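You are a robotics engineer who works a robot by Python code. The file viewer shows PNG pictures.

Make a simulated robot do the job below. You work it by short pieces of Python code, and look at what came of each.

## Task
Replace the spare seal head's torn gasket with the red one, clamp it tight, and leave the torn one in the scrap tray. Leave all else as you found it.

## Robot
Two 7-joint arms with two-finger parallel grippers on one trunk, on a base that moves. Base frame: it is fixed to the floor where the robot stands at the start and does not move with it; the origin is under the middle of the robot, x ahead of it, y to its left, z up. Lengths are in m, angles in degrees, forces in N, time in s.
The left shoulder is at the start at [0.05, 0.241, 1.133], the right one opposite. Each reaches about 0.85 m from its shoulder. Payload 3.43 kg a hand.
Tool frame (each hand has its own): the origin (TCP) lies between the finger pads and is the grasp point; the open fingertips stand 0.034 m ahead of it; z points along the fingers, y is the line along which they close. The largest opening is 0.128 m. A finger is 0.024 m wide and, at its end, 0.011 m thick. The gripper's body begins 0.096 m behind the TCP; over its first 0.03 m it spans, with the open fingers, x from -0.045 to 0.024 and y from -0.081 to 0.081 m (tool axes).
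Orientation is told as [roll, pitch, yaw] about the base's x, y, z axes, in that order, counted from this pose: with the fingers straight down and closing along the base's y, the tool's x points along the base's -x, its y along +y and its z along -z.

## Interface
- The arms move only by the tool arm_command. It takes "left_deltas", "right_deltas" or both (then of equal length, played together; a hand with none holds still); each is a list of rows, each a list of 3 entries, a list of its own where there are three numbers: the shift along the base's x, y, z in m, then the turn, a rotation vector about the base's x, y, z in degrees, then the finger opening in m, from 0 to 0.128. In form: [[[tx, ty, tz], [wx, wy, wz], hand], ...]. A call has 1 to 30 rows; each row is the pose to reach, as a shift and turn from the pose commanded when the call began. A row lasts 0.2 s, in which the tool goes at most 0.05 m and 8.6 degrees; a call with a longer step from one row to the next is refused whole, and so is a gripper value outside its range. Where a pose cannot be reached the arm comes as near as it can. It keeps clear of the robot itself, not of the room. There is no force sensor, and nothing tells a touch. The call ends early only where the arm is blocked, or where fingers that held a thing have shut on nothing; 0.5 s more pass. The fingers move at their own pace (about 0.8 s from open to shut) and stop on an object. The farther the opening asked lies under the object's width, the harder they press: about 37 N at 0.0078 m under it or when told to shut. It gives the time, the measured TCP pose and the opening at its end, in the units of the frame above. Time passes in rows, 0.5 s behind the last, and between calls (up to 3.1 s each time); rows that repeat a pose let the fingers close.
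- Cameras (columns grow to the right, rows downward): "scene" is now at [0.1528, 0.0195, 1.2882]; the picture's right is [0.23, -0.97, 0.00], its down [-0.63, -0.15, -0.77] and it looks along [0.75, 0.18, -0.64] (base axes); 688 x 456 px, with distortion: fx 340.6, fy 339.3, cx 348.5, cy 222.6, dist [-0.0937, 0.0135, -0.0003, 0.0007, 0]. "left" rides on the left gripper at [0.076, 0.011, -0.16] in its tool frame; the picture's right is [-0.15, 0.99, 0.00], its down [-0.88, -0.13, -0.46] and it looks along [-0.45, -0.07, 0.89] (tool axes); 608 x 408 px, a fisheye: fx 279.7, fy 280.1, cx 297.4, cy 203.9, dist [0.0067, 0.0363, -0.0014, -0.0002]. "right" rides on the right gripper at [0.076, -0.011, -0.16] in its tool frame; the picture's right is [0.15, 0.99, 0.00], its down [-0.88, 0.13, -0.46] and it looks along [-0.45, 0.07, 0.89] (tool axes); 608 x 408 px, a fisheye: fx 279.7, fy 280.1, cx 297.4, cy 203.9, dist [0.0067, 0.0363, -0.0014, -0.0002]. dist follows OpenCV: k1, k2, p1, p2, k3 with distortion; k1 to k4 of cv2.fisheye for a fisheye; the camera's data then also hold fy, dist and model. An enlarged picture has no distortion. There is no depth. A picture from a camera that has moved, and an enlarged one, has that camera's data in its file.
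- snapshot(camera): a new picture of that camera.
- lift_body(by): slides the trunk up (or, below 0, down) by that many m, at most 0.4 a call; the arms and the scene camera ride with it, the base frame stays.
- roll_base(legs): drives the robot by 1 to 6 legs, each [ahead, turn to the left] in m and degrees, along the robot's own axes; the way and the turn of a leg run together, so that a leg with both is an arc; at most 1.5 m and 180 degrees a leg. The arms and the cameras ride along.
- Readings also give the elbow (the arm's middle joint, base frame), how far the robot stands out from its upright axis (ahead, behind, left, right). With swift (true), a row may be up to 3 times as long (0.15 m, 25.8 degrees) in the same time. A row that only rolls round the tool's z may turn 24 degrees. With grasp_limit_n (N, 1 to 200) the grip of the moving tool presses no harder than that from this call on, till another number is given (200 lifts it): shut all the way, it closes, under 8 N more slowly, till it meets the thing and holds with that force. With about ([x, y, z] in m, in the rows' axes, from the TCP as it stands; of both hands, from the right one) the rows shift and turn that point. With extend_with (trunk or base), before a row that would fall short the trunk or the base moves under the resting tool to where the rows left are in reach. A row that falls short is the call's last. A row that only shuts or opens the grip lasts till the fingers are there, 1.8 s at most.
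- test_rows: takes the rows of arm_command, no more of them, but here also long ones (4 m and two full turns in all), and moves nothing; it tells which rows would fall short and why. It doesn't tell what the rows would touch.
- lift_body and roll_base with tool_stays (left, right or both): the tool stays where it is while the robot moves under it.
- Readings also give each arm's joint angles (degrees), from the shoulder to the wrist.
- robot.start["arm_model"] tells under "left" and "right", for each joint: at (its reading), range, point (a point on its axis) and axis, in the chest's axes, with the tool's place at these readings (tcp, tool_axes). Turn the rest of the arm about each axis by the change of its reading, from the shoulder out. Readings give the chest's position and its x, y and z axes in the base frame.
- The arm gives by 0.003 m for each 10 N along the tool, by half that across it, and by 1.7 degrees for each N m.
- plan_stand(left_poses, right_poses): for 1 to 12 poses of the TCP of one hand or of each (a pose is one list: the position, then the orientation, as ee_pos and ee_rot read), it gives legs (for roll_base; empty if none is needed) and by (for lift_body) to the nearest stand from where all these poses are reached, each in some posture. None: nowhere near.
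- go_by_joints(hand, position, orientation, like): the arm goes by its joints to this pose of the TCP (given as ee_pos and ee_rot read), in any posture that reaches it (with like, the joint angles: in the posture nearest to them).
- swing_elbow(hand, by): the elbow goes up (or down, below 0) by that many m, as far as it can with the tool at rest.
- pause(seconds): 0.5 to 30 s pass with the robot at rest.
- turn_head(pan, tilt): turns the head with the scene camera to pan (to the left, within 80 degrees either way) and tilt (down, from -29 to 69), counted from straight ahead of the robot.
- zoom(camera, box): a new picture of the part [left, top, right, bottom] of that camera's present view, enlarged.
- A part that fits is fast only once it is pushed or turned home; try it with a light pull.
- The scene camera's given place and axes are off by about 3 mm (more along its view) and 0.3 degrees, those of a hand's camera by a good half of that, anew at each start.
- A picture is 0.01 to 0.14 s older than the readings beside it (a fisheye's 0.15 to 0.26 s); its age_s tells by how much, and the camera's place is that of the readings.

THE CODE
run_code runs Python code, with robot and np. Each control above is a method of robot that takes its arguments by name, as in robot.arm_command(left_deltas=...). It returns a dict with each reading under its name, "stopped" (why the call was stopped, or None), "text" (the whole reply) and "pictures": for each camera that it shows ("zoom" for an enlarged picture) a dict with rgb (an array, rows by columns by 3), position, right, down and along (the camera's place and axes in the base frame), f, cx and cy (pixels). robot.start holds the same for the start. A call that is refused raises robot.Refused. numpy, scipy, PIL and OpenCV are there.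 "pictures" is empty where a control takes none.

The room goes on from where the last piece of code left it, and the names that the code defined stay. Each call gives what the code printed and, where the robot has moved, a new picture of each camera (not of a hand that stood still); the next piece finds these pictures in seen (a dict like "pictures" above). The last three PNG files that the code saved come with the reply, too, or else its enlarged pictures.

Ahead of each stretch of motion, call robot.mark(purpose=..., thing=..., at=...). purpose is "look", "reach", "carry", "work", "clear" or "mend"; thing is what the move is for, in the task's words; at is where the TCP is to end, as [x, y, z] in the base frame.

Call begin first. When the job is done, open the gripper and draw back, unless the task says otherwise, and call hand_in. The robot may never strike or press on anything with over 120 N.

Request:
begin()

```text
The code runs in /workdir/runs/start0.
clock: 0.0
left_ee_pos: [0.29, 0.4197, 1.0531]
left_ee_rot: [0.0, 0.0, -0.1]
left_grip_width: 0.128
left_joint angles: [28.0, 112.5, -8.9, 120.5, 117.7, -96.8, 24.9]
left_elbow: [0.0131, 0.529, 1.2432]
right_ee_pos: [0.3691, 0.0533, 1.0507]
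right_ee_rot: [0.1, -0.1, -0.1]
right_grip_width: 0.1279
right_joint angles: [105.3, 3.2, -78.5, 89.9, -74.4, 101.9, -90.1]
right_elbow: [0.3502, -0.2382, 1.22]
trunk travel left (down, up): [-0.304, 0.097]
robot x, y, heading: [-0.0006, 0.0003, 0.1]
stands out: [0.42, 0.28, 0.599, 0.299]
chest position: [-0.0003, -0.0004, 1.133]
chest axes: [[1.0, 0.0, 0.0], [0.0, 1.0, 0.0], [0.0, 0.0, 1.0]]
head pan, tilt: [13.3, 40.0]
at 0 s; pictures: scene, right, left
```

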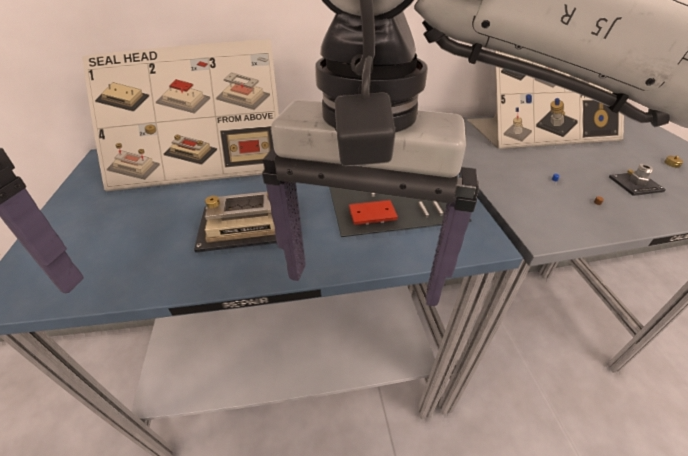

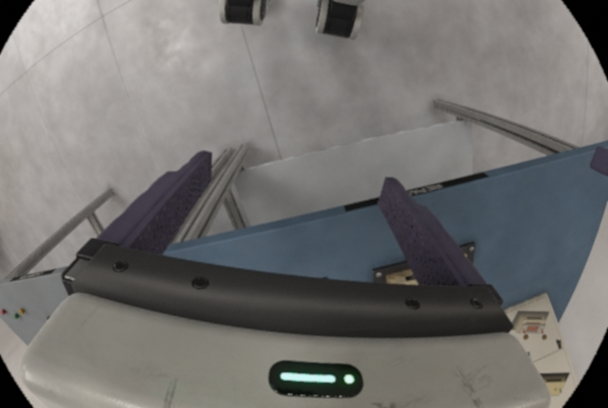

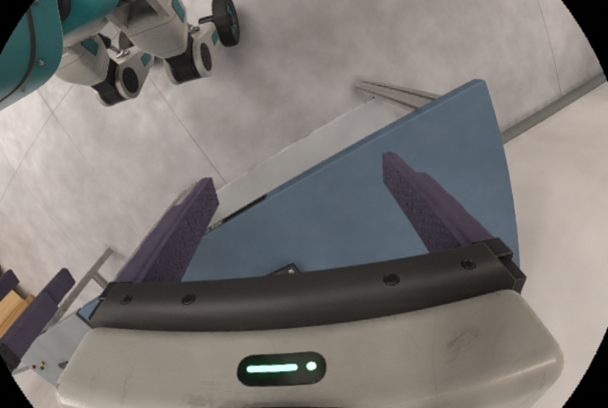

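```python
from PIL import Image
print(robot.start.keys())
print(robot.start['arm_model'])
p=robot.start['pictures']['scene']; print({k:v for k,v in p.items() if k!='rgb'})
for i,b in enumerate([[80,35,290,195],[180,170,300,260],[320,170,460,250]]):
    r=robot.zoom(camera='scene',box=b)
    z=r['pictures']['zoom']
    print({k:v for k,v in z.items() if k!='rgb'}, z['rgb'].shape)
    Image.fromarray(z['rgb']).save(f'z{i}.png')
```

```text
dict_keys(['stopped', 'text', 'clock', 'left_ee_pos', 'left_ee_rot', 'left_grip_width', 'left_joint angles', 'left_elbow', 'right_ee_pos', 'right_ee_rot', 'right_grip_width', 'right_joint angles', 'right_elbow', 'trunk travel left (down, up)', 'robot x, y, heading', 'stands out', 'chest position', 'chest axes', 'head pan, tilt', 'pictures', 'arm_model'])
{'left': {'at': [27.97, 112.47, -8.88, 120.49, 117.7, -96.85, 24.89], 'range': [[-66.0, 170.0], [-23.0, 147.0], [-147.0, 147.0], [2.0, 144.0], [-164.0, 164.0], [-115.0, 115.0], [-172.0, 172.0]], 'point': [[0.05, 0.1768, 0.0], [0.05, 0.2412, 0.0], [0.0333, 0.3271, 0.0314], [0.0132, 0.5288, 0.1114], [0.1061, 0.5052, 0.1321], [0.2898, 0.4199, 0.1565], [0.2899, 0.42, 0.1015]], 'axis': [[0.0, -1.0, 0.0], [0.8832, 0.0, 0.469], [0.1793, -0.9241, -0.3376], [0.2919, 0.3777, -0.8787], [-0.9006, 0.418, -0.1195], [-0.4209, -0.9071, -0.0006], [-0.0005, -0.0005, 1.0]], 'slides': [False, False, False, False, False, False, False], 'tcp': [0.2899, 0.42, -0.0795], 'tool_axes': [[-1.0, 0.0, -0.0005], [0.0, 1.0, 0.0005], [0.0005, 0.0005, -1.0]]}, 'right': {'at': [105.3, 3.22, -78.46, 89.86, -74.42, 101.93, -90.09], 'range': [[-66.0, 170.0], [-23.0, 147.0], [-147.0, 147.0], [2.0, 144.0], [-164.0, 164.0], [-115.0, 115.0], [-172.0, 172.0]], 'point': [[0.05, -0.1767, 0.0], [0.05, -0.2411, 0.0], [0.1396, -0.2464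, 0.0245], [0.3485, -0.239, 0.0858], [0.3681, -0.1462, 0.1111], [0.3686, 0.0533, 0.1535], [0.3686, 0.0534, 0.0985]], 'axis': [[0.0, -1.0, 0.0], [0.2639, 0.0, -0.9646], [0.963, -0.0561, 0.2635], [-0.2694, -0.1997, 0.9421], [0.0026, 0.9781, 0.2081], [-1.0, 0.0027, -0.0003], [0.0003, 0.0013, -1.0]], 'slides': [False, False, False, False, False, False, False], 'tcp': [0.3687, 0.0536, -0.0825], 'tool_axes': [[-1.0, 0.0012, -0.0003], [0.0012, 1.0, 0.0013], [0.0003, 0.0013, -1.0]]}}
{'position': array([0.1528, 0.0195, 1.2882]), 'right': array([ 0.23  , -0.9732,  0.    ]), 'down': array([-0.6251, -0.1478, -0.7664]), 'along': array([ 0.7459,  0.1763, -0.6423]), 'f': 340.6, 'cx': 348.5, 'cy': 222.6, 'fy': 339.3, 'dist': array([-0.0937,  0.0135, -0.0003,  0.0007,  0.    ]), 'model': 'radial', 'age_s': 0.03}
{'position': array([0.1528, 0.0195, 1.2882]), 'right': array([ 0.23  , -0.9732,  0.    ]), 'down': array([-0.6251, -0.1478, -0.7664]), 'along': array([ 0.7459,  0.1763, -0.6423]), 'f': 862.5, 'cx': 791.6, 'cy': 522.7, 'age_s': 0.03} (452, 688, 3)
{'position': array([0.1528, 0.0195, 1.2882]), 'right': array([ 0.23  , -0.9732,  0.    ]), 'down': array([-0.6251, -0.1478, -0.7664]), 'along': array([ 0.7459,  0.1763, -0.6423]), 'f': 1662.2, 'cx': 884.6, 'cy': 264.1, 'age_s': 0.03} (452, 688, 3)
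{'position': array([0.1528, 0.0195, 1.2882]), 'right': array([ 0.23  , -0.9732,  0.    ]), 'down': array([-0.6251, -0.1478, -0.7664]), 'along': array([ 0.7459,  0.1763, -0.6423]), 'f': 1656.9, 'cx': 139.1, 'cy': 288.2, 'age_s': 0.03} (452, 688, 3)
at 0 s; pictures: z0.png, z1.png, z2.png
```

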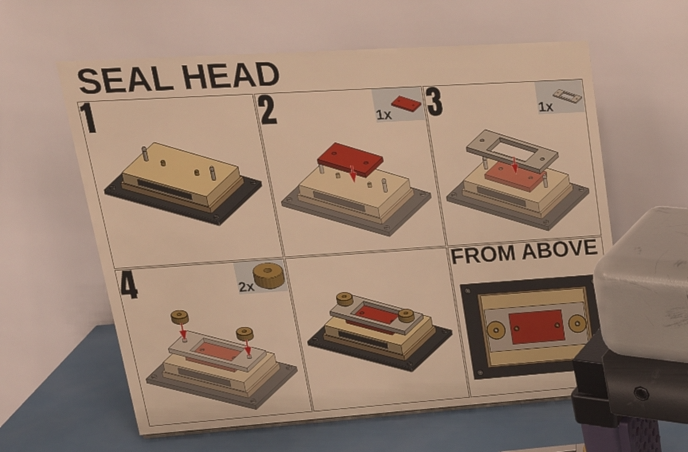

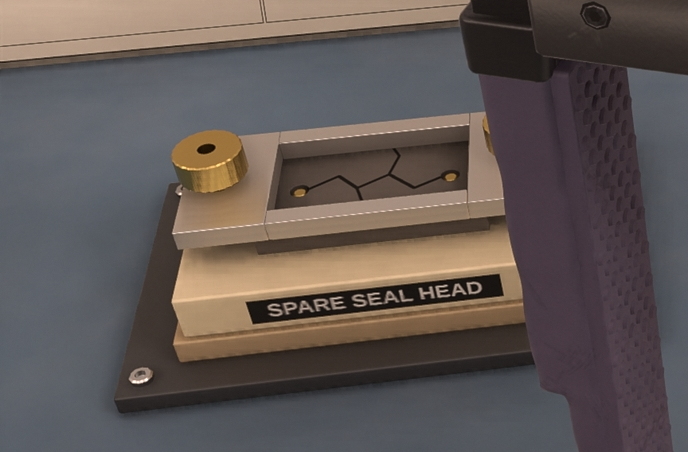

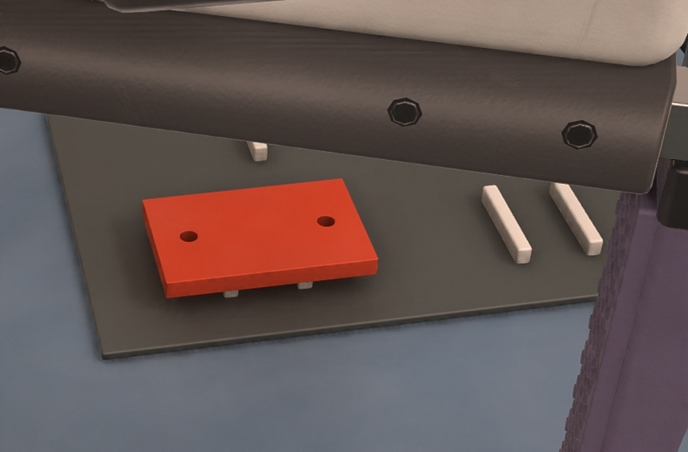

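```python
for i,b in enumerate([[85,60,215,125],[205,45,285,120],[95,115,285,190]]):
    r=robot.zoom(camera='scene',box=b)
    z=r['pictures']['zoom']
    Image.fromarray(z['rgb']).save(f'z{i}.png')
```

```text
at 0 s; pictures: z0.png, z1.png, z2.png
```

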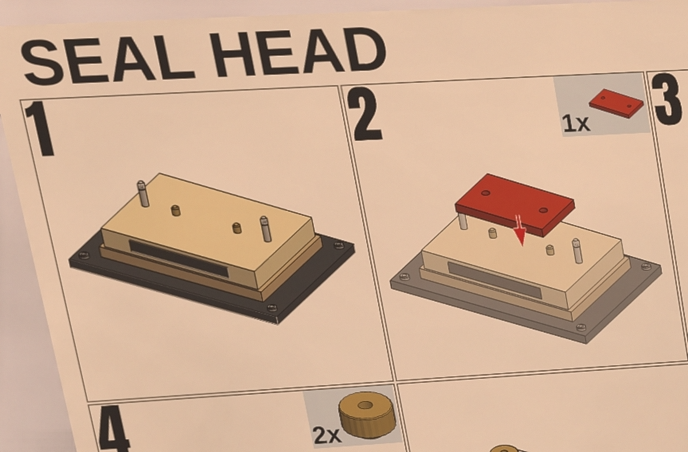

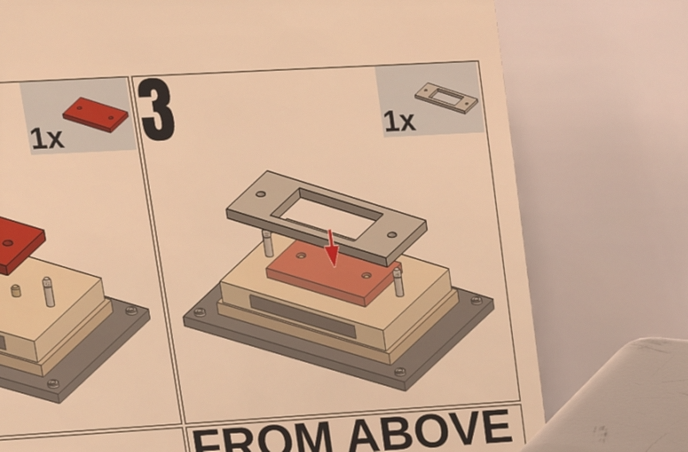

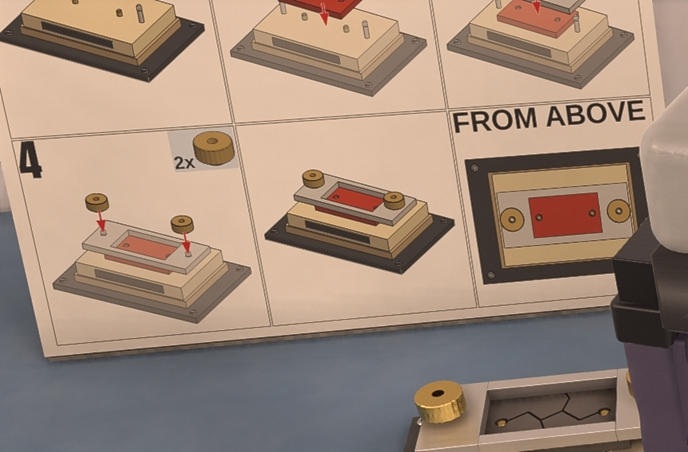

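```python
import cv2
from scipy.spatial.transform import Rotation as Rot
np.set_printoptions(precision=4,suppress=True,linewidth=150)
def ray(p,u,v):
    m=p.get('model')
    K=np.array([[p['f'],0,p['cx']],[0,p.get('fy',p['f']),p['cy']],[0,0,1.]])
    pt=np.array([[[u,v]]],float)
    if m is None or 'dist' not in p: x,y=(u-p['cx'])/p['f'],(v-p['cy'])/p.get('fy',p['f'])
    elif m=='radial': x,y=cv2.undistortPoints(pt,K,np.array(p['dist'],float))[0,0]
    else: x,y=cv2.fisheye.undistortPoints(pt,K,np.array(p['dist'],float))[0,0]
    d=x*np.array(p['right'])+y*np.array(p['down'])+np.array(p['along'])
    return np.array(p['position'],float),d/np.linalg.norm(d)
def proj(p,X):
    X=np.atleast_2d(np.array(X,float))-p['position']
    c=np.stack([X@p['right'],X@p['down'],X@p['along']],1)
    m=p.get('model')
    K=np.array([[p['f'],0,p['cx']],[0,p.get('fy',p['f']),p['cy']],[0,0,1.]])
    if m is None or 'dist' not in p: return np.stack([c[:,0]/c[:,2]*K[0,0]+K[0,2],c[:,1]/c[:,2]*K[1,1]+K[1,2]],1)
    if m=='radial': return cv2.projectPoints(c,np.zeros(3),np.zeros(3),K,np.array(p['dist'],float))[0][:,0]
    return cv2.fisheye.projectPoints(c[None],np.zeros(3),np.zeros(3),K,np.array(p['dist'],float))[0][0]
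def onz(p,u,v,z):
    o,d=ray(p,u,v); return o+d*(z-o[2])/d[2]
def tri(obs):
    A=np.zeros((3,3));b=np.zeros(3);R=[]
    for p,u,v in obs:
        o,d=ray(p,u,v);M=np.eye(3)-np.outer(d,d);A+=M;b+=M@o;R.append((o,M))
    X=np.linalg.solve(A,b)
    return X,[float(np.round(np.linalg.norm(M@(X-o)),4)) for o,M in R]
def Z(cam,box,name=None):
    z=robot.zoom(camera=cam,box=[int(b) for b in box])['pictures']['zoom']
    if name: Image.fromarray(z['rgb']).save(name+'.png')
    return z
S0=robot.start['pictures']
zs=Z('scene',[180,170,300,260],'a')
zl=Z('left',[250,240,330,295],'b')
zr=Z('right',[360,220,490,305],'c')
```

```text
at 0 s; pictures: a.png, b.png, c.png
```

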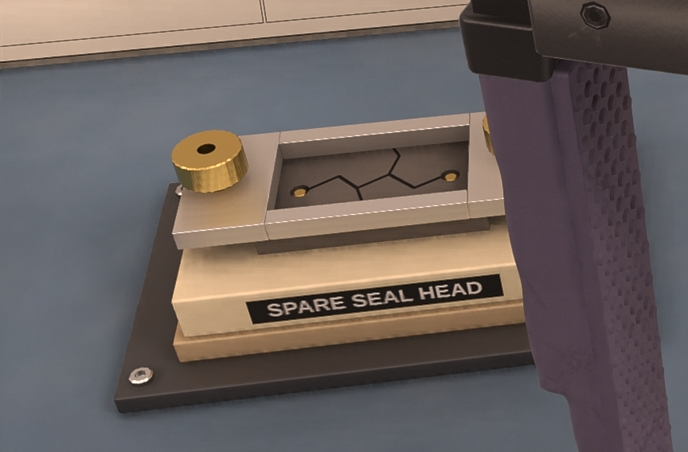

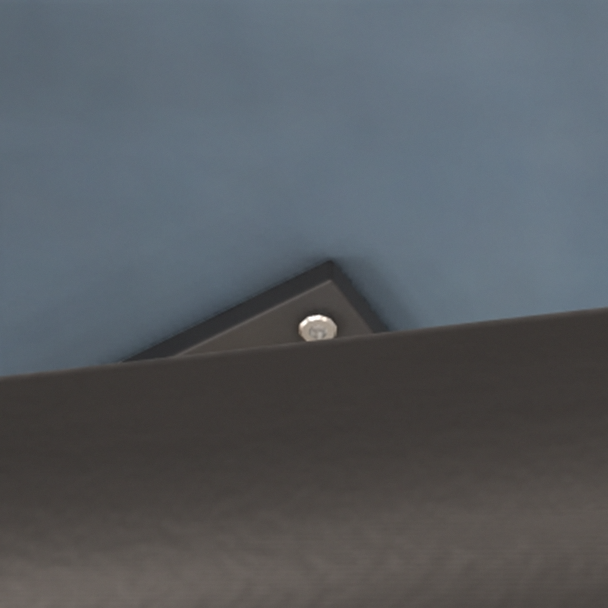

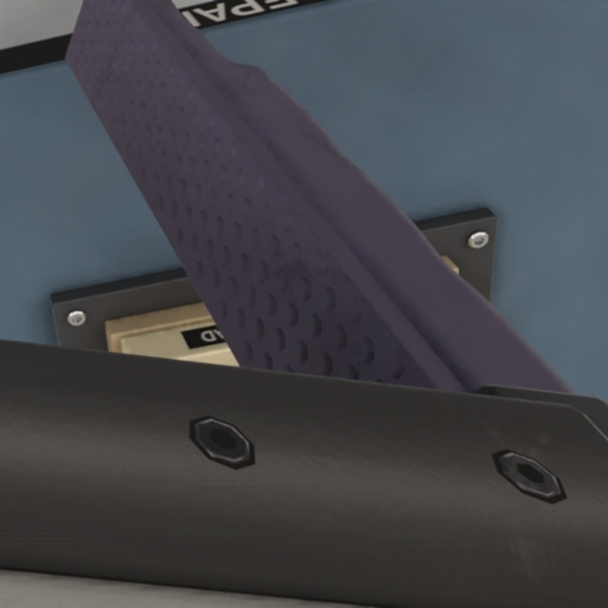

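```python
X,e=tri([(zs,140.5,374),(zl,317.5,331),(zr,479,241)]);print(X,e)
zb=X[2]
print('bolt FR',onz(zr,76,319,zb))
print(tri([(zs,115,401),(zl,331,279),(zr,496,217)]), tri([(zs,118,412),(zl,331,261),(zr,489,208)]))
sc=S0['scene']
zt=zb-0.01
for n,(u,v) in dict(edgeL=(0,326),edgeR=(524,258),back=(92,150),cardL=(104,191),matFL=(341,236),red=(373,211),rail1=(424,208),rail2=(438,208)).items(): print(n,onz(sc,u,v,zt))
print('nut',onz(zs,206,149,zb+0.055))
for k in('left','right'): print({a:b for a,b in S0[k].items() if a!='rgb'})
```

```text
[0.5082 0.3783 0.8736] [0.0034, 0.003, 0.0005]
bolt FR [0.575  0.2191 0.8736]
(array([0.4973, 0.3828, 0.87  ]), [0.0032, 0.0028, 0.0005]) (array([0.4965, 0.3828, 0.8649]), [0.0034, 0.0028, 0.0007])
edgeL [0.2784 0.6033 0.8636]
edgeR [ 0.622  -0.1879  0.8636]
back [0.7911 0.9172 0.8636]
cardL [0.6267 0.7137 0.8636]
matFL [0.6049 0.1407 0.8636]
red [0.693  0.0962 0.8636]
rail1 [ 0.7272 -0.0042  0.8636]
rail2 [ 0.734  -0.0325  0.8636]
nut [0.5771 0.3758 0.9286]
{'position': array([0.2131, 0.4308, 1.212 ]), 'right': array([0.1461, 0.9892, 0.001 ]), 'down': array([ 0.8797, -0.1304,  0.4573]), 'along': array([ 0.4525, -0.0659, -0.8894]), 'f': 279.7, 'cx': 297.4, 'cy': 203.9, 'fy': 280.1, 'dist': array([ 0.0067,  0.0363, -0.0014, -0.0002]), 'model': 'fisheye', 'age_s': 0.218}
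{'position': array([0.2929, 0.0408, 1.2104]), 'right': array([-0.1463,  0.9892,  0.0022]), 'down': array([0.8803, 0.1292, 0.4565]), 'along': array([ 0.4513,  0.0687, -0.8897]), 'f': 279.7, 'cx': 297.4, 'cy': 203.9, 'fy': 280.1, 'dist': array([ 0.0067,  0.0363, -0.0014, -0.0002]), 'model': 'fisheye', 'age_s': 0.174}
at 0 s; pictures: none, as the robot has not moved
```

```python
R0=np.diag([-1.,1,-1])
def Rm(rpy): return Rot.from_euler('xyz',rpy,degrees=True).as_matrix()@R0
last=dict(robot.start)
def upd(r,show=True):
    global last
    last={**last,**{k:v for k,v in r.items() if k!='pictures'}}
    if show:
        print('stopped:',r.get('stopped'),'t',r.get('clock'))
        for h in('left','right'):
            print(' ',h,r.get(h+'_ee_pos'),r.get(h+'_ee_rot'),r.get(h+'_grip_width'),r.get(h+'_joint angles'))
    return r
def ease(n):
    t=np.arange(1,n+1)/n; return t*t*(3-2*t)
tgt=np.array([0.30,-0.30,1.06]); d=tgt-np.array(last['right_ee_pos'])
rows=[[list(d*s),[0,0,0],0.128] for s in ease(12)]
print(robot.test_rows(right_deltas=rows)['text'])
robot.mark(purpose='look',thing='scrap tray',at=list(tgt))
r=upd(robot.arm_command(right_deltas=rows)); print(r['text'])
```

```text
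every row is in reach
stopped: None t 2.8
  left [0.29, 0.4198, 1.0531] [0.0, 0.0, -0.1] 0.128 [27.9, 112.5, -8.7, 120.4, 117.8, -97.0, 24.9]
  right [0.2991, -0.3011, 1.0603] [0.2, -0.1, 0.0] 0.1279 [109.8, 73.3, -75.0, 128.0, -63.0, 112.1, -119.1]
clock: 2.8
left_ee_pos: [0.29, 0.4198, 1.0531]
left_ee_rot: [0.0, 0.0, -0.1]
left_grip_width: 0.128
left_joint angles: [27.9, 112.5, -8.7, 120.4, 117.8, -97.0, 24.9]
left_elbow: [0.0134, 0.5331, 1.2433]
right_ee_pos: [0.2991, -0.3011, 1.0603]
right_ee_rot: [0.2, -0.1, 0.0]
right_grip_width: 0.1279
right_joint angles: [109.8, 73.3, -75.0, 128.0, -63.0, 112.1, -119.1]
right_elbow: [0.1497, -0.5334, 1.1739]
right joints allow a turn about the tool's z of: [290.0, -50.0]
trunk travel left (down, up): [-0.304, 0.097]
robot x, y, heading: [-0.0006, 0.0003, 0.1]
stands out: [0.345, 0.28, 0.599, 0.597]
chest position: [-0.0007, 0.0011, 1.1327]
chest axes: [[1.0, 0.0, 0.0], [0.0, 1.0, 0.0], [0.0, 0.0, 1.0]]
head pan, tilt: [13.3, 40.0]
at 3 s; pictures: scene, right
```

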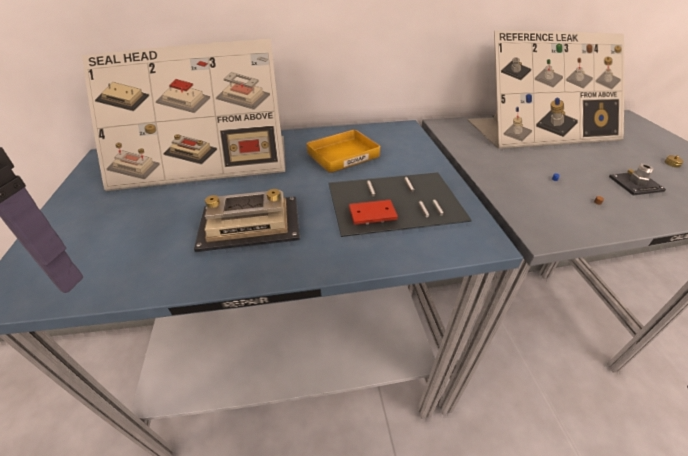

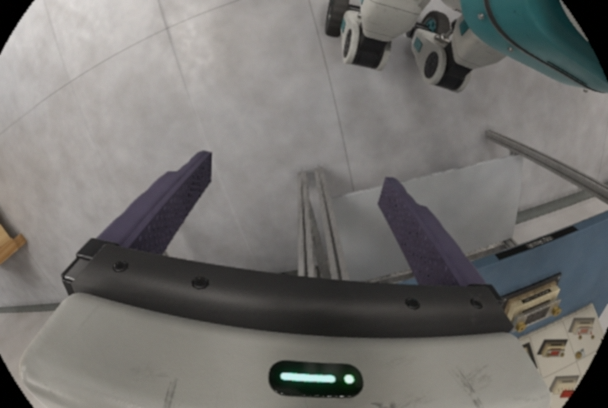

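```python
A1=Z('scene',[188,175,304,255],'a')
A2=Z('scene',[322,160,478,245],'b')
A3=Z('scene',[290,115,400,185],'c')
print({k:v for k,v in A1.items() if k!='rgb'})
```

```text
{'position': array([0.1527, 0.0195, 1.2873]), 'right': array([ 0.2301, -0.9732,  0.    ]), 'down': array([-0.6251, -0.1478, -0.7664]), 'along': array([ 0.7459,  0.1763, -0.6423]), 'f': 1872.4, 'cx': 918.3, 'cy': 269.0, 'age_s': 0.029}
at 3 s; pictures: a.png, b.png, c.png
```

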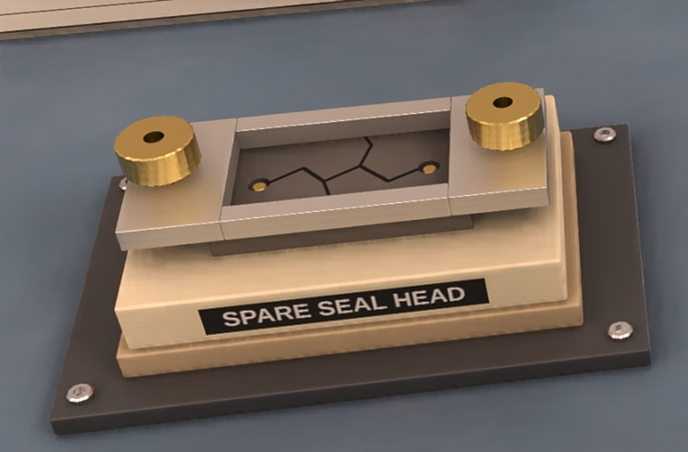

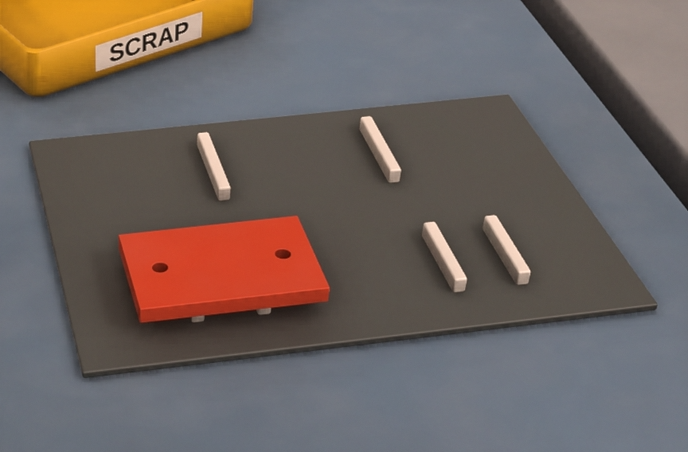

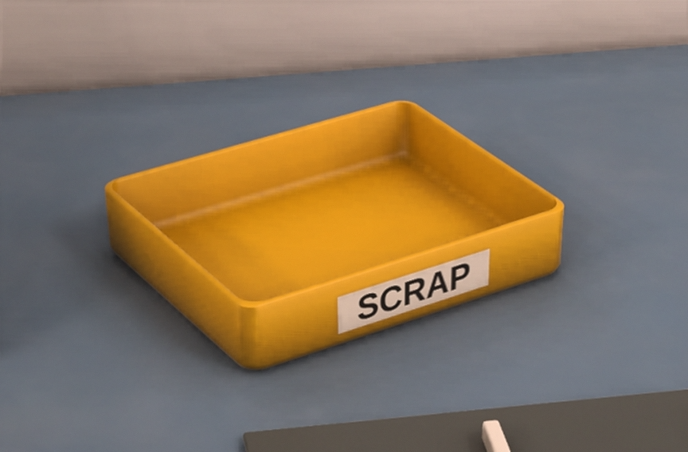

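```python
zt=0.864
def ang(a,b):
    d=np.array(b)-np.array(a); return np.degrees(np.arctan2(d[1],d[0]))+90, np.linalg.norm(d)
print(ang(onz(A1,51,420,zt+.006),onz(A1,650,353,zt+.006)), ang(onz(A2,82,373,zt+.002),onz(A2,657,305,zt+.002)))
th=23.3
Rb=Rot.from_euler('z',-th,degrees=True).as_matrix()
pts=dict(nutL=(A1,154,137,.928),nutR=(A1,502,102,.928),baseFL=(A1,51,420,.87),baseFR=(A1,650,353,.87),baseBR=(A1,629,123,.87),
 redL=(A2,160,268,.882),redR=(A2,283,254,.882),railA0=(A2,223,188,.874),railA1=(A2,203,133,.874),railB0=(A2,394,171,.874),railB1=(A2,366,117,.874),
 railC=(A2,460,280,.874),railD=(A2,523,272,.874),matFL=(A2,82,373,.866),matFR=(A2,657,305,.866),matBL=(A2,29,141,.866),
 tray0=(A3,250,372,zt),tray1=(A3,562,268,zt),tray2=(A3,110,252,zt),trayT0=(A3,247,307,.895),trayT1=(A3,564,204,.895),trayT2=(A3,105,184,.895),trayT3=(A3,403,99,.895))
for n,(p,u,v,z) in pts.items(): print(n,Rb@onz(p,u,v,z))
sc=seen['scene']
for n,(u,v) in dict(cardL=(104,191),cardR=(285,173),edgeL=(0,326),edgeR=(524,258),back=(416,121)).items(): print(n,Rb@onz(sc,u,v,zt))
```

```text
(np.float64(22.85824553816539), np.float64(0.18878494614486474)) (np.float64(23.310538914959068), np.float64(0.2599241295677143))
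nutL [0.6795 0.1169 0.928 ]
nutR [0.68  0.005 0.928]
baseFL [0.6127 0.1543 0.87  ]
baseFR [ 0.6113 -0.0345  0.87  ]
baseBR [ 0.7432 -0.0351  0.87  ]
redL [ 0.6529 -0.1516  0.882 ]
redR [ 0.6533 -0.2078  0.882 ]
railA0 [ 0.7191 -0.196   0.874 ]
railA1 [ 0.7682 -0.1971  0.874 ]
railB0 [ 0.7186 -0.2821  0.874 ]
railB1 [ 0.7683 -0.2834  0.874 ]
railC [ 0.6311 -0.2841  0.874 ]
railD [ 0.6317 -0.314   0.874 ]
matFL [ 0.6081 -0.1092  0.866 ]
matFR [ 0.6081 -0.3692  0.866 ]
matBL [ 0.7885 -0.1102  0.866 ]
tray0 [ 0.8327 -0.1184  0.864 ]
tray1 [ 0.8901 -0.2545  0.864 ]
tray2 [ 0.9356 -0.0738  0.864 ]
trayT0 [ 0.8275 -0.1177  0.895 ]
trayT1 [ 0.8858 -0.2524  0.895 ]
trayT2 [ 0.9348 -0.0741  0.895 ]
trayT3 [ 0.9922 -0.2075  0.895 ]
cardL [0.8555 0.4063 0.864 ]
cardR [ 0.8515 -0.0144  0.864 ]
edgeL [0.4931 0.4425 0.864 ]
edgeR [ 0.4958 -0.4174  0.864 ]
back [ 1.0889 -0.4185  0.864 ]
at 3 s; pictures: none, as the robot has not moved
```

```python
print(onz(S0['right'],340,38,0.04),onz(S0['right'],243,24,0.04),onz(S0['left'],190,84,0.04),onz(S0['left'],115,104,0.04),onz(seen['right'],452,91,0.04))
print(tri([(S0['right'],340,36),(S0['left'],190,82),(seen['right'],452,90)]))
# shelf front-left corner
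X,e=tri([(S0['right'],467,120),(S0['left'],376,98),(seen['right'],516,154),(sc,134,419)]);print(Rb@X,e)
X,e=tri([(S0['right'],435,102),(S0['left'],358,83),(seen['right'],488,133)]);print(Rb@X,e)
def W(x,y,z): return list(Rb.T@np.array([x,y,z]))
rp=[W(.68,.005,.955)+[0,0,th],W(.68,.061,.94)+[0,0,th+90],W(.653,-.18,.91)+[0,0,th+90],W(.743,-.24,.91)+[0,0,th+90]]
print(robot.plan_stand(left_poses=[W(.68,.117,.955)+[0,0,th]],right_poses=rp)['text'])
print(robot.plan_stand(left_poses=[W(.68,.117,.955)+[0,0,th]],right_poses=rp+[W(.90,-.165,.91)+[0,0,th+113]])['text'])
Z('right',[300,0,608,130],'a');Z('left',[0,0,260,130],'b')
```

```text
[0.1303 0.1904 0.04  ] [ 0.1263 -0.1992  0.04  ] [ 0.1798 -0.022   0.04  ] [ 0.1667 -0.4216  0.04  ] [0.1585 0.3816 0.04  ]
(array([0.1821, 0.1376, 0.4512]), [0.0007, 0.004, 0.004])
[0.5808 0.5049 0.2526] [0.0099, 0.0074, 0.0138, 0.0118]
[0.5421 0.5048 0.0061] [0.0022, 0.002, 0.0015]
legs: [[0.0, 33.7], [0.2704, 0.0], [0.0, -18.7]]
by: 0.0
legs: [[0.0, 33.7], [0.2704, 0.0], [0.0, -3.7]]
by: 0.0
at 3 s; pictures: scene, a.png, b.png
```

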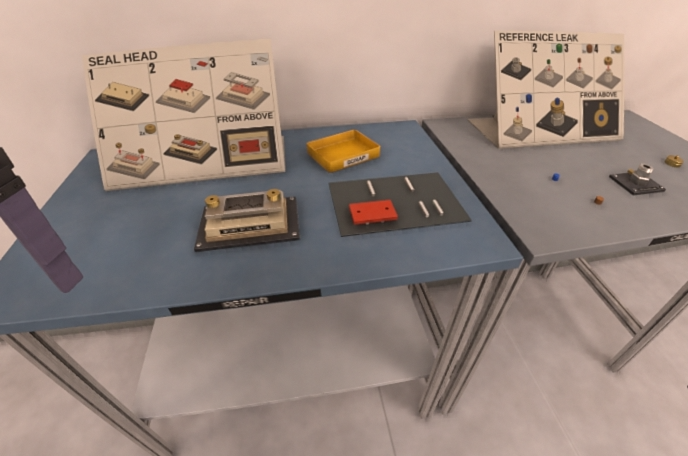

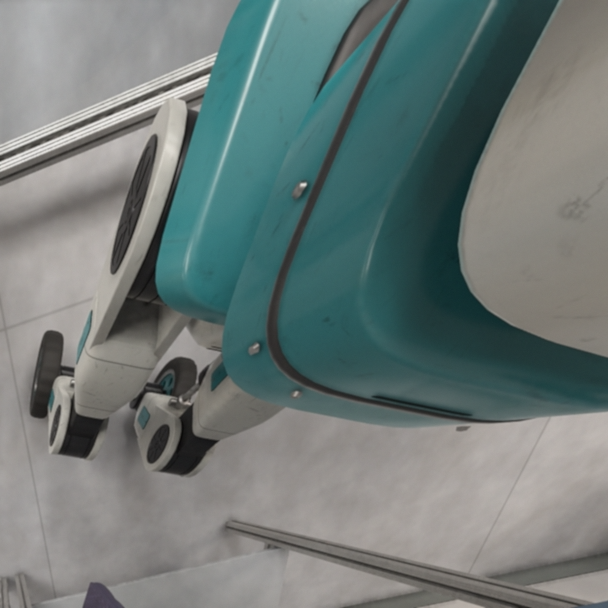

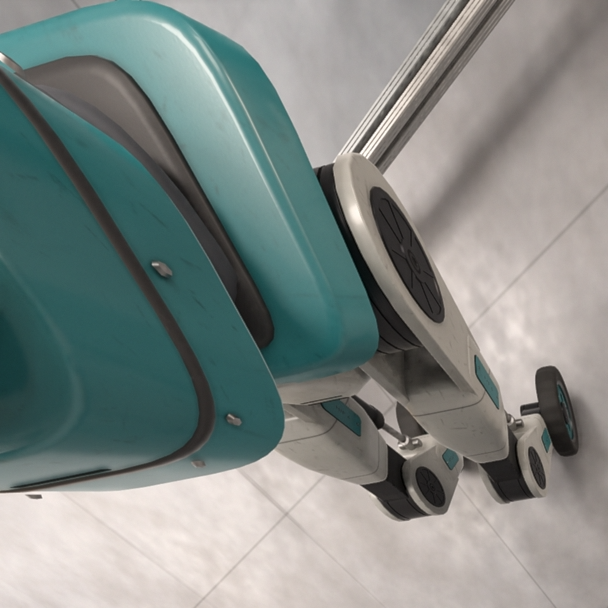

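```python
robot.mark(purpose='reach',thing='spare seal head',at=W(.53,-.31,1.06))
r=upd(robot.roll_base(legs=[[0.08,23.1],[0.157,0]])); print(r['text'])
r=upd(robot.turn_head(pan=0,tilt=48),False)
```

```text
stopped: None t 5.7
  left [0.326, 0.5777, 1.0537] [0.0, 0.0, 22.8] 0.128 [27.9, 112.5, -8.6, 120.4, 117.8, -97.0, 24.9]
  right [0.6165, -0.0832, 1.0599] [0.1, 0.0, 23.0] 0.1279 [109.8, 73.1, -75.0, 128.0, -62.9, 112.2, -118.8]
clock: 5.7
left_ee_pos: [0.326, 0.5777, 1.0537]
left_ee_rot: [0.0, 0.0, 22.8]
left_grip_width: 0.128
left_joint angles: [27.9, 112.5, -8.6, 120.4, 117.8, -97.0, 24.9]
left_elbow: [0.0271, 0.5686, 1.2453]
right_ee_pos: [0.6165, -0.0832, 1.0599]
right_ee_rot: [0.1, 0.0, 23.0]
right_grip_width: 0.1279
right_joint angles: [109.8, 73.1, -75.0, 128.0, -62.9, 112.2, -118.8]
right_elbow: [0.5689, -0.3553, 1.1728]
trunk travel left (down, up): [-0.304, 0.098]
robot x, y, heading: [0.2233, 0.0756, 23.0]
stands out: [0.345, 0.28, 0.599, 0.597]
chest position: [0.2232, 0.0774, 1.1319]
chest axes: [[0.9209, 0.3898, -0.0003], [-0.3898, 0.9209, 0.0], [0.0003, 0.0001, 1.0]]
head pan, tilt: [13.3, 40.0]
at 7 s; pictures: scene, right, left
```

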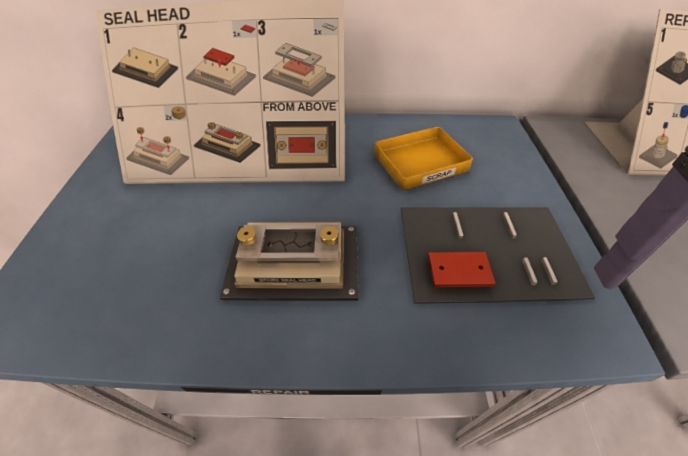

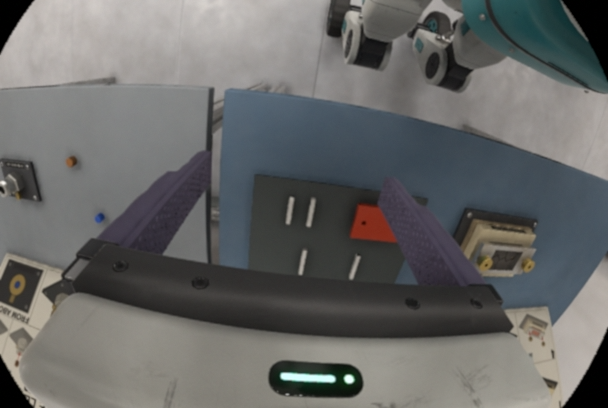

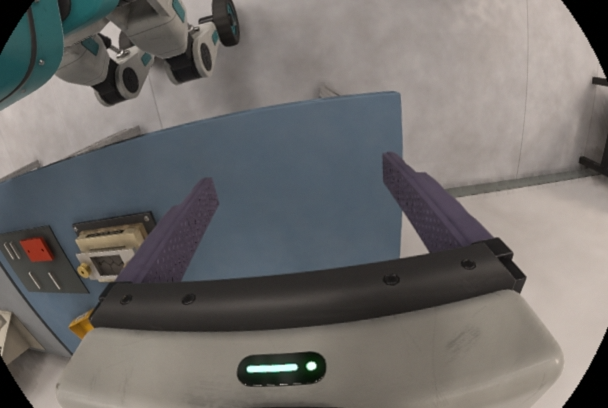

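```python
S1=dict(seen)
B1=Z('scene',[215,210,365,305],'a')
B2=Z('right',[450,200,545,285],'b')
B3=Z('left',[68,205,160,290],'c')
for p in (B1,B2,B3): print({k:v for k,v in p.items() if k!='rgb'})
```

```text
{'position': array([0.3606, 0.1353, 1.2757]), 'right': array([ 0.3908, -0.9205,  0.    ]), 'down': array([-0.685 , -0.2908, -0.668 ]), 'along': array([ 0.6149,  0.261 , -0.7441]), 'f': 1531.7, 'cx': 613.4, 'cy': 64.9, 'age_s': 0.045}
{'position': array([ 0.5499, -0.1241,  1.2205]), 'right': array([-0.5201,  0.8541,  0.0008]), 'down': array([0.7608, 0.4628, 0.455 ]), 'along': array([ 0.3882,  0.2371, -0.8905]), 'f': 1001.4, 'cx': -604.1, 'cy': 114.8, 'age_s': 0.155}
{'position': array([0.2525, 0.5575, 1.2129]), 'right': array([-0.2511,  0.9679,  0.001 ]), 'down': array([0.8616, 0.2231, 0.4559]), 'along': array([ 0.4411,  0.1153, -0.89  ]), 'f': 1115.5, 'cx': 1201.9, 'cy': 76.1, 'age_s': 0.199}
at 7 s; pictures: a.png, b.png, c.png
```

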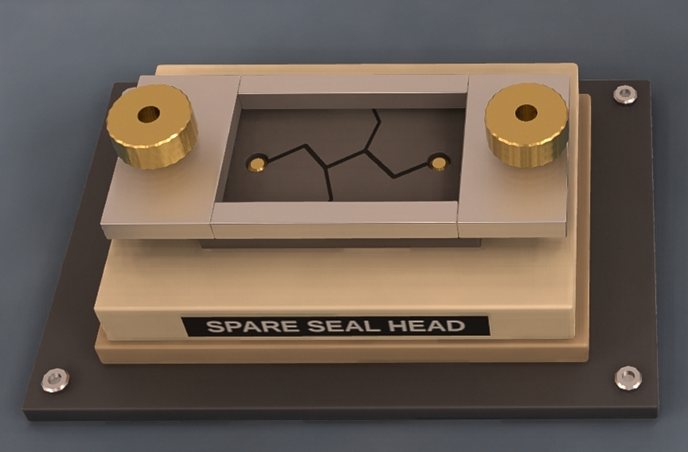

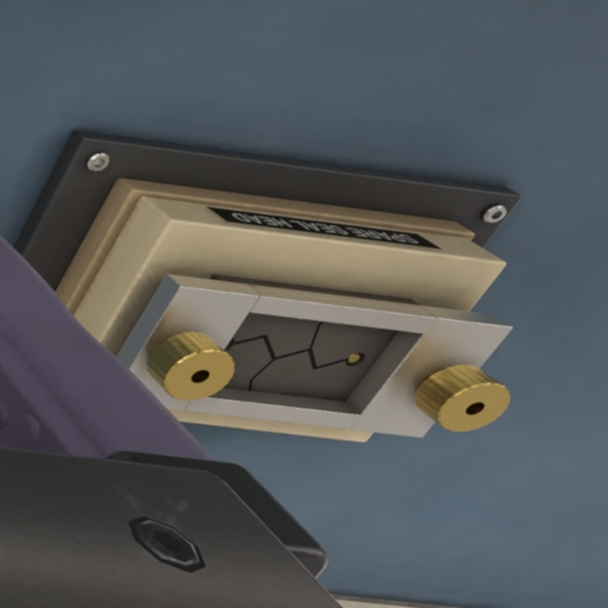

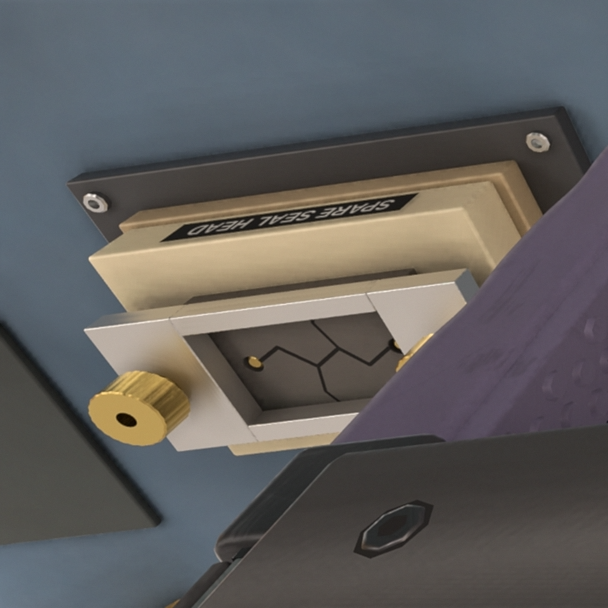

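```python
th=23.0
Rb=Rot.from_euler('z',-th,degrees=True).as_matrix()
def W(x,y,z): return list(Rb.T@np.array([x,y,z]))
obs=dict(nutR=[(B1,526,112.5),(B2,200,376),(B3,126,420)],nutL=[(B1,149,114),(B2,475,408.5)],
 frFR=[(B1,567,223),(B2,180,286),(B3,84,329)],frFL=[(B1,101,225),(B2,513,327),(B3,455,282)],
 frBR=[(B1,568,74),(B3,177,450)],frBL=[(B1,140,76),(B2,423,437)],
 frFRbot=[(B1,565,237),(B2,167,275),(B3,103,316)],
 blkFR=[(B1,576,307),(B2,168,222),(B3,89,258)],blkFL=[(B1,94,310),(B2,507,263),(B3,465,208)],
 pinL=[(B1,257,163.5),(B2,354,358)],pinR=[(B1,439,162.5),(B3,254,362)],
 boltFL=[(B1,55,379),(B2,496,214),(B3,537,143)],boltFR=[(B1,628,376),(B2,98,162),(B3,95,203)],
 baseFRbot=[(B1,657,417),(B2,74,129),(B3,83,172)],crack=[(B1,327,167),(B2,311,349),(B3,338,349)])
for n,o in obs.items():
    X,e=tri(o); s=''
    if len(o)==3: X2,e2=tri(o[1:]); s=f'hands only {Rb@X2} {e2}'
    print(n,Rb@X,e,s)
for p,u,v in obs['nutR']: print(Rb@onz(p,u,v,0.93))
```

```text
nutR [0.6728 0.01   0.9286] [0.0036, 0.0016, 0.0021] hands only [0.6715 0.0108 0.9274] [0.0003, 0.0003]
nutL [0.6705 0.1188 0.9327] [0.0022, 0.0022] 
frFR [ 0.6441 -0.002   0.913 ] [0.0037, 0.0018, 0.002] hands only [ 0.6427 -0.001   0.9119] [0.0001, 0.0001]
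frFL [0.6432 0.1333 0.9138] [0.0036, 0.002, 0.0019] hands only [0.6417 0.1348 0.9132] [0.0, 0.0]
frBR [ 0.7022 -0.002   0.9133] [0.003, 0.003] 
frBL [0.6986 0.1306 0.9177] [0.0022, 0.0022] 
frFRbot [ 0.6443 -0.0016  0.9058] [0.0036, 0.0018, 0.0019] hands only [ 0.6429 -0.0009  0.9047] [0.0, 0.0]
blkFR [ 0.6261 -0.0044  0.8965] [0.0038, 0.0017, 0.0022] hands only [ 0.6246 -0.0033  0.8954] [0.0002, 0.0002]
blkFL [0.6247 0.1353 0.8974] [0.0038, 0.0022, 0.0019] hands only [0.6231 0.1369 0.8968] [0.0002, 0.0002]
pinL [0.671  0.0916 0.9084] [0.0025, 0.0025] 
pinR [0.6739 0.0373 0.9043] [0.003, 0.003] 
boltFL [0.616  0.1512 0.8726] [0.0042, 0.0026, 0.0018] hands only [0.6142 0.1525 0.8719] [0.0004, 0.0004]
boltFR [ 0.6173 -0.0202  0.8712] [0.0044, 0.0026, 0.0019] hands only [ 0.6155 -0.0196  0.8699] [0.0004, 0.0004]
baseFRbot [ 0.6086 -0.0287  0.8617] [0.0047, 0.0028, 0.002] hands only [ 0.6067 -0.0279  0.8603] [0.0005, 0.0005]
crack [0.6698 0.0721 0.9064] [0.0039, 0.0021, 0.002] hands only [0.6683 0.0735 0.9054] [0.0, 0.0]
[0.6763 0.0094 0.93  ]
[0.6699 0.0079 0.93  ]
[0.6692 0.0147 0.93  ]
at 7 s; pictures: none, as the robot has not moved
```

```python
def Rz(a): return Rot.from_euler('z',a,degrees=True)
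def meas(h):
    p=Rb@np.array(last[h+'_ee_pos']); e=np.array(last[h+'_ee_rot'],float).copy(); e[2]-=th
    return p,e
# commanded state in bench axes: x,y,z,yaw(unwrapped),tiltx,tilty,grip
cmd={h:np.r_[meas(h)[0],meas(h)[1][2],0,0,0.128] for h in('left','right')}
def Rs(s): return Rot.from_rotvec([s[4],s[5],0],degrees=True)*Rz(s[3])
def torows(s0,S):
    rows=[]
    for s in S:
        d=Rb.T@(s[:3]-s0[:3])
        if np.allclose(s[4:6],s0[4:6]):
            w=Rot.from_rotvec([s[4],s[5],0],degrees=True).apply([0,0,s[3]-s0[3]])
        else: w=(Rs(s)*Rs(s0).inv()).as_rotvec(degrees=True)
        rows.append([[float(a) for a in d],[float(a) for a in Rb.T@w],float(np.clip(s[6],0,0.128))])
    return rows
def st(h,base=None,**k):
    s=(cmd[h] if base is None else base).copy()
    for i,n in enumerate(['x','y','z','yaw','tx','ty','g']):
        if n in k: s[i]=k[n]
        if 'd'+n in k: s[i]+=k['d'+n]
    return s
def path(s0,wps,v=0.04,w=8.4,smooth=0.0,ramp=1.5):
    P=np.array([s0]+list(wps))
    def cost(D): return np.maximum(np.linalg.norm(D[:,:3],axis=1)/v,np.linalg.norm(D[:,3:6],axis=1)/w)
    c=np.r_[0,np.cumsum(np.maximum(cost(np.diff(P,axis=0)),1e-6))]
    u=np.linspace(0,c[-1],801); Q=np.stack([np.interp(u,c,P[:,i]) for i in range(7)],1)
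    if smooth>0 and len(P)>2:
        k=min(399,max(1,int(smooth/c[-1]*800)))
        E=np.vstack([2*Q[0]-Q[k:0:-1],Q,2*Q[-1]-Q[-2:-k-2:-1]]); ker=np.ones(2*k+1)/(2*k+1)
        Q=np.stack([np.convolve(E[:,i],ker,'valid') for i in range(7)],1)
    u=np.r_[0,np.cumsum(np.maximum(cost(np.diff(Q,axis=0)),1e-9))]; L=u[-1]
    n=1
    while True:
        i=np.arange(n)+.5; sp=np.minimum(1,np.minimum(i,n-i)/ramp) if ramp>0 else np.ones(n)
        if sp.sum()>=L: break
        n+=1
    t=np.cumsum(sp)/sp.sum()*L
    S=np.stack([np.interp(t,u,Q[:,i]) for i in range(7)],1); S[-1]=P[-1]
    return list(S)
def show(hs=('left','right')):
    for h in hs:
        p,e=meas(h); print(f' {h}: meas',p,e,'g',last[h+'_grip_width'],'| cmd',cmd[h],'| err mm',np.round((p-cmd[h][:3])*1e3,1),'yaw err',round((e[2]-cmd[h][3]+180)%360-180,2),'J',last[h+'_joint angles'])
def run(left=None,right=None,test=False,**kw):
    seq={h:list(S) for h,S in(('left',left),('right',right)) if S is not None}
    n=max(len(S) for S in seq.values())
    for h in seq: seq[h]+= [seq[h][-1]]*(n-len(seq[h]))
    if test:
        idx=np.unique(np.round(np.linspace(0,n-1,min(n,30))).astype(int))
        print(robot.test_rows(**{h+'_deltas':torows(cmd[h],[seq[h][i] for i in idx]) for h in seq})['text']); return
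    for i in range(0,n,30):
        r=robot.arm_command(**{h+'_deltas':torows(cmd[h],seq[h][i:i+30]) for h in seq},**kw)
        upd(r,False)
        for h in seq: cmd[h]=seq[h][min(n,i+30)-1].copy()
        extra=[l for l in r['text'].split('\n') if not l.startswith(('clock','left_','right_','trunk','robot x','stands','chest','head'))]
        if extra: print(extra)
        if r['stopped']: print('STOPPED',r['stopped']); break
    print('t',last['clock'],'chest',last['chest position']); show(seq.keys()); return r
show()
nutR=np.array([0.6715,0.0108]); nutL=np.array([0.6707,0.1228])
P=path(cmd['right'],[st('right',x=nutR[0],y=nutR[1],z=0.985,yaw=-235,g=0.05)],ramp=1)
print(len(P)); run(right=P,test=True)
run(right=P+[st('right',base=P[-1],z=.948)]+[st('right',base=P[-1],z=.948,yaw=a) for a in np.linspace(-235,85,20)],test=True)
```

```text
left: meas [0.5262 0.4045 1.0538] [ 0.   0.  -0.2] g 0.128 | cmd [ 0.5262  0.4045  1.0538 -0.2     0.      0.      0.128 ] | err mm [0. 0. 0.] yaw err 0.0 J [27.9, 112.5, -8.6, 120.4, 117.8, -97.0, 24.9]
 right: meas [ 0.5354 -0.3175  1.0601] [0.1 0.  0. ] g 0.1279 | cmd [ 0.5354 -0.3175  1.0601  0.      0.      0.      0.128 ] | err mm [0. 0. 0.] yaw err 0.0 J [109.8, 73.1, -75.0, 128.0, -62.9, 112.2, -118.8]
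29
every row is in reach
right hand would fall short: row 30 (row 30: joint 7 at its end (1 is at the shoulder); short by 0.002 m and 13.0 degrees; another posture of the arm reaches the last pose; with extend_with the robot looks for a place from which the rows are in reach)
at 7 s; pictures: scene
```

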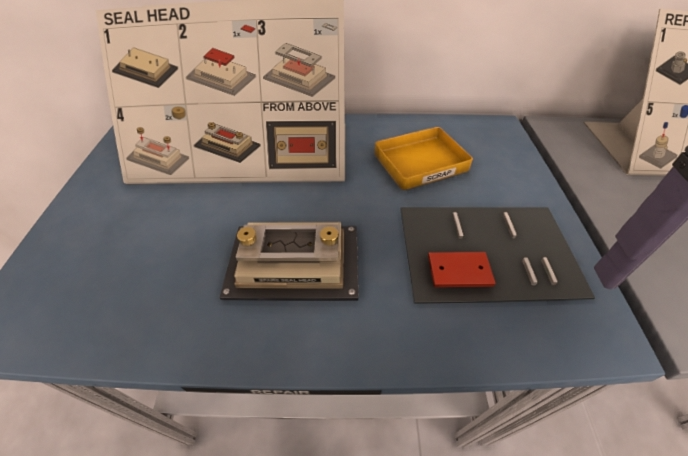

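```python
P=path(cmd['right'],[st('right',x=nutR[0],y=nutR[1],z=0.98,yaw=-246,g=0.05)],ramp=1,w=8.5)
print(len(P))
robot.mark(purpose='reach',thing='right thumb nut',at=W(*nutR,0.948))
run(right=P)
def ZA(cam,Xb,half,name=None,asp=1.0):
    p=robot.snapshot(camera=cam)['pictures'][cam]
    u,v=proj(p,Rb.T@np.array(Xb))[0]; H,Wd=p['rgb'].shape[:2]
    return Z(cam,[max(0,u-half),max(0,v-half*asp),min(Wd,u+half),min(H,v+half*asp)],name)
C1=ZA('right',[*nutR,0.93],60,'a'); C2=ZA('scene',[*nutR,0.935],57,'b',.66); C3=ZA('right',[.671,.066,0.91],120,'c')
```

```text
30
["right joints allow a turn about the tool's z of: [60.0, -310.0]"]
t 13.2 chest [0.2246, 0.0771, 1.1318]
 right: meas [0.6712 0.0118 0.98  ] [  0.2  -0.1 113.7] g 0.0513 | cmd [   0.6715    0.0108    0.98   -246.        0.        0.        0.05  ] | err mm [-0.3  1.   0. ] yaw err -0.3 J [116.3, 4.9, -107.6, 84.4, -61.6, 79.1, 138.7]
at 13 s; pictures: scene, right, a.png, b.png, c.png
```

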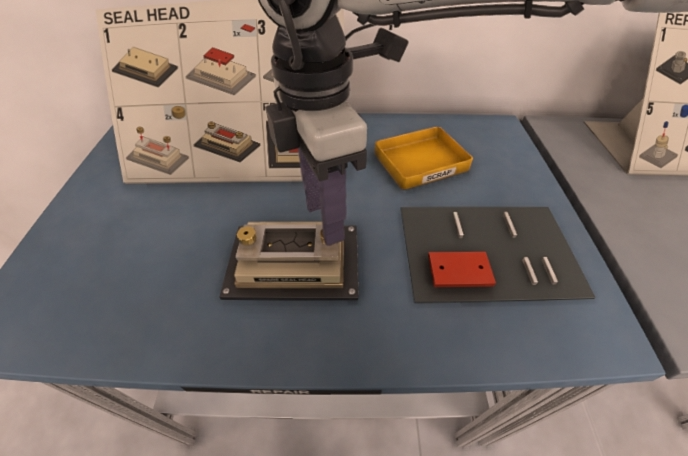

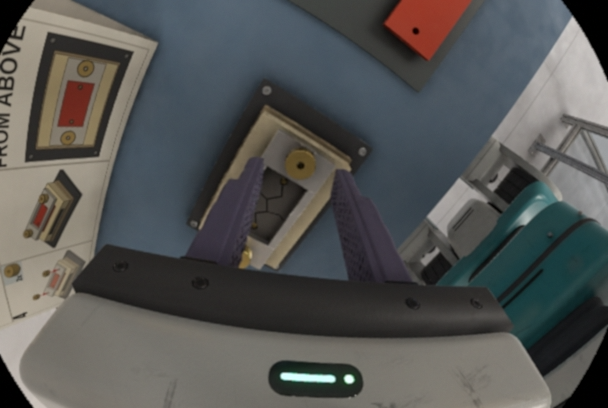

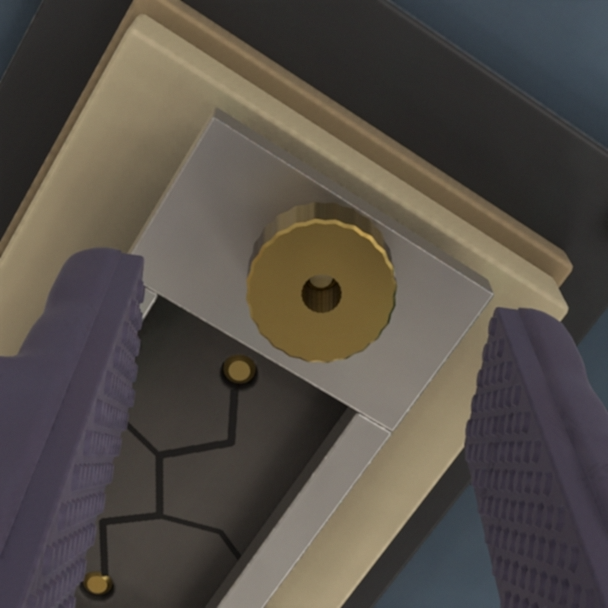

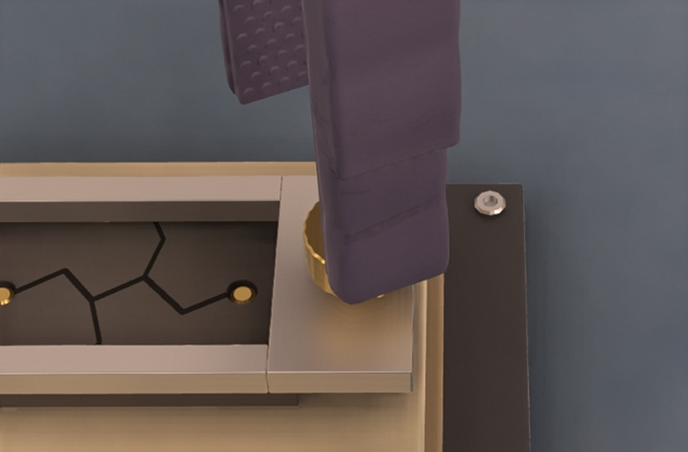

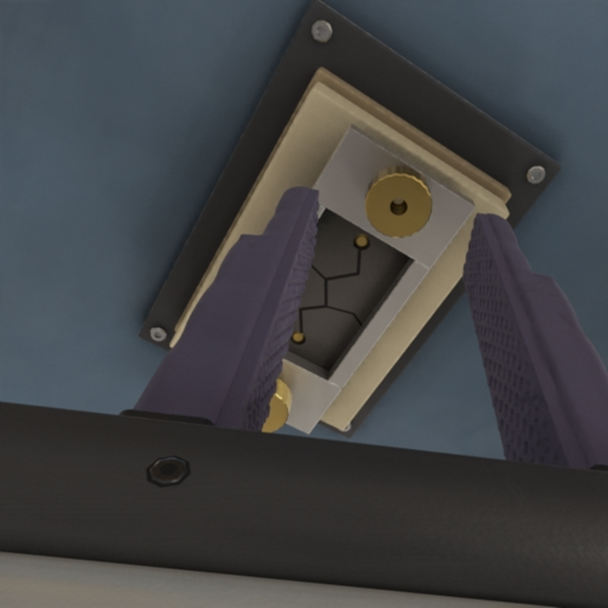

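```python
def tool(h): return np.array(last[h+'_ee_pos']),Rm(last[h+'_ee_rot'])
def overlay(p,pts,name,lines=(),scale=2):
    im=cv2.resize(np.ascontiguousarray(p['rgb']),None,fx=scale,fy=scale,interpolation=cv2.INTER_CUBIC)
    for X in pts:
        u,v=(proj(p,X)[0]+.5)*scale-.5; cv2.drawMarker(im,(int(round(u)),int(round(v))),(0,255,0),cv2.MARKER_CROSS,12,1)
    for L in lines:
        uv=(proj(p,L)+.5)*scale-.5; cv2.polylines(im,[np.round(uv).astype(np.int32)],True,(0,255,255),1,cv2.LINE_AA)
    Image.fromarray(im).save(name+'.png')
T,R=tool('right'); g=last['right_grip_width']
print('nut',Rb@onz(C1,321.5,294,0.9274),'dia',np.linalg.norm(onz(C1,247,288,0.9274)-onz(C1,396,292,0.9274)))
for n,o in dict(nut=[(C1,321.5,294),(B2,200,376),(B3,126,420)],FR=[(C1,493,294),(B2,180,286),(B3,84,329)],BR=[(C1,213,118),(B3,177,450)],pinR=[(C1,239,370),(B3,254,362)],pinL=[(C1,97,584),(B2,354,358)],bolt=[(C3,536,175),(B2,98,162),(B3,95,203)]).items():
    X,e=tri(o); print(n,Rb@X,e)
L=[[T+R@np.array([x,s*g/2,z]) for x,z in((.012,0),(.012,.034),(-.012,.034),(-.012,0))] for s in(1,-1)]
overlay(C1,[T+R@np.array([0,0,T[2]-0.9274])],'a',L)
overlay(C2,[],'b',L)
```

```text
nut [0.6705 0.0071 0.9274] dia 0.024772292795770135
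nut [0.6711 0.009  0.9273] [0.0019, 0.0014, 0.0013]
FR [ 0.6422 -0.0029  0.9119] [0.002, 0.0013, 0.0015]
BR [ 0.7002 -0.004   0.91  ] [0.0009, 0.0009]
pinR [0.6712 0.0362 0.9018] [0.0008, 0.0008]
pinL [0.6705 0.0919 0.9051] [0.0013, 0.0013]
bolt [ 0.6149 -0.0213  0.8703] [0.002, 0.0009, 0.0018]
at 13 s; pictures: a.png, b.png
```

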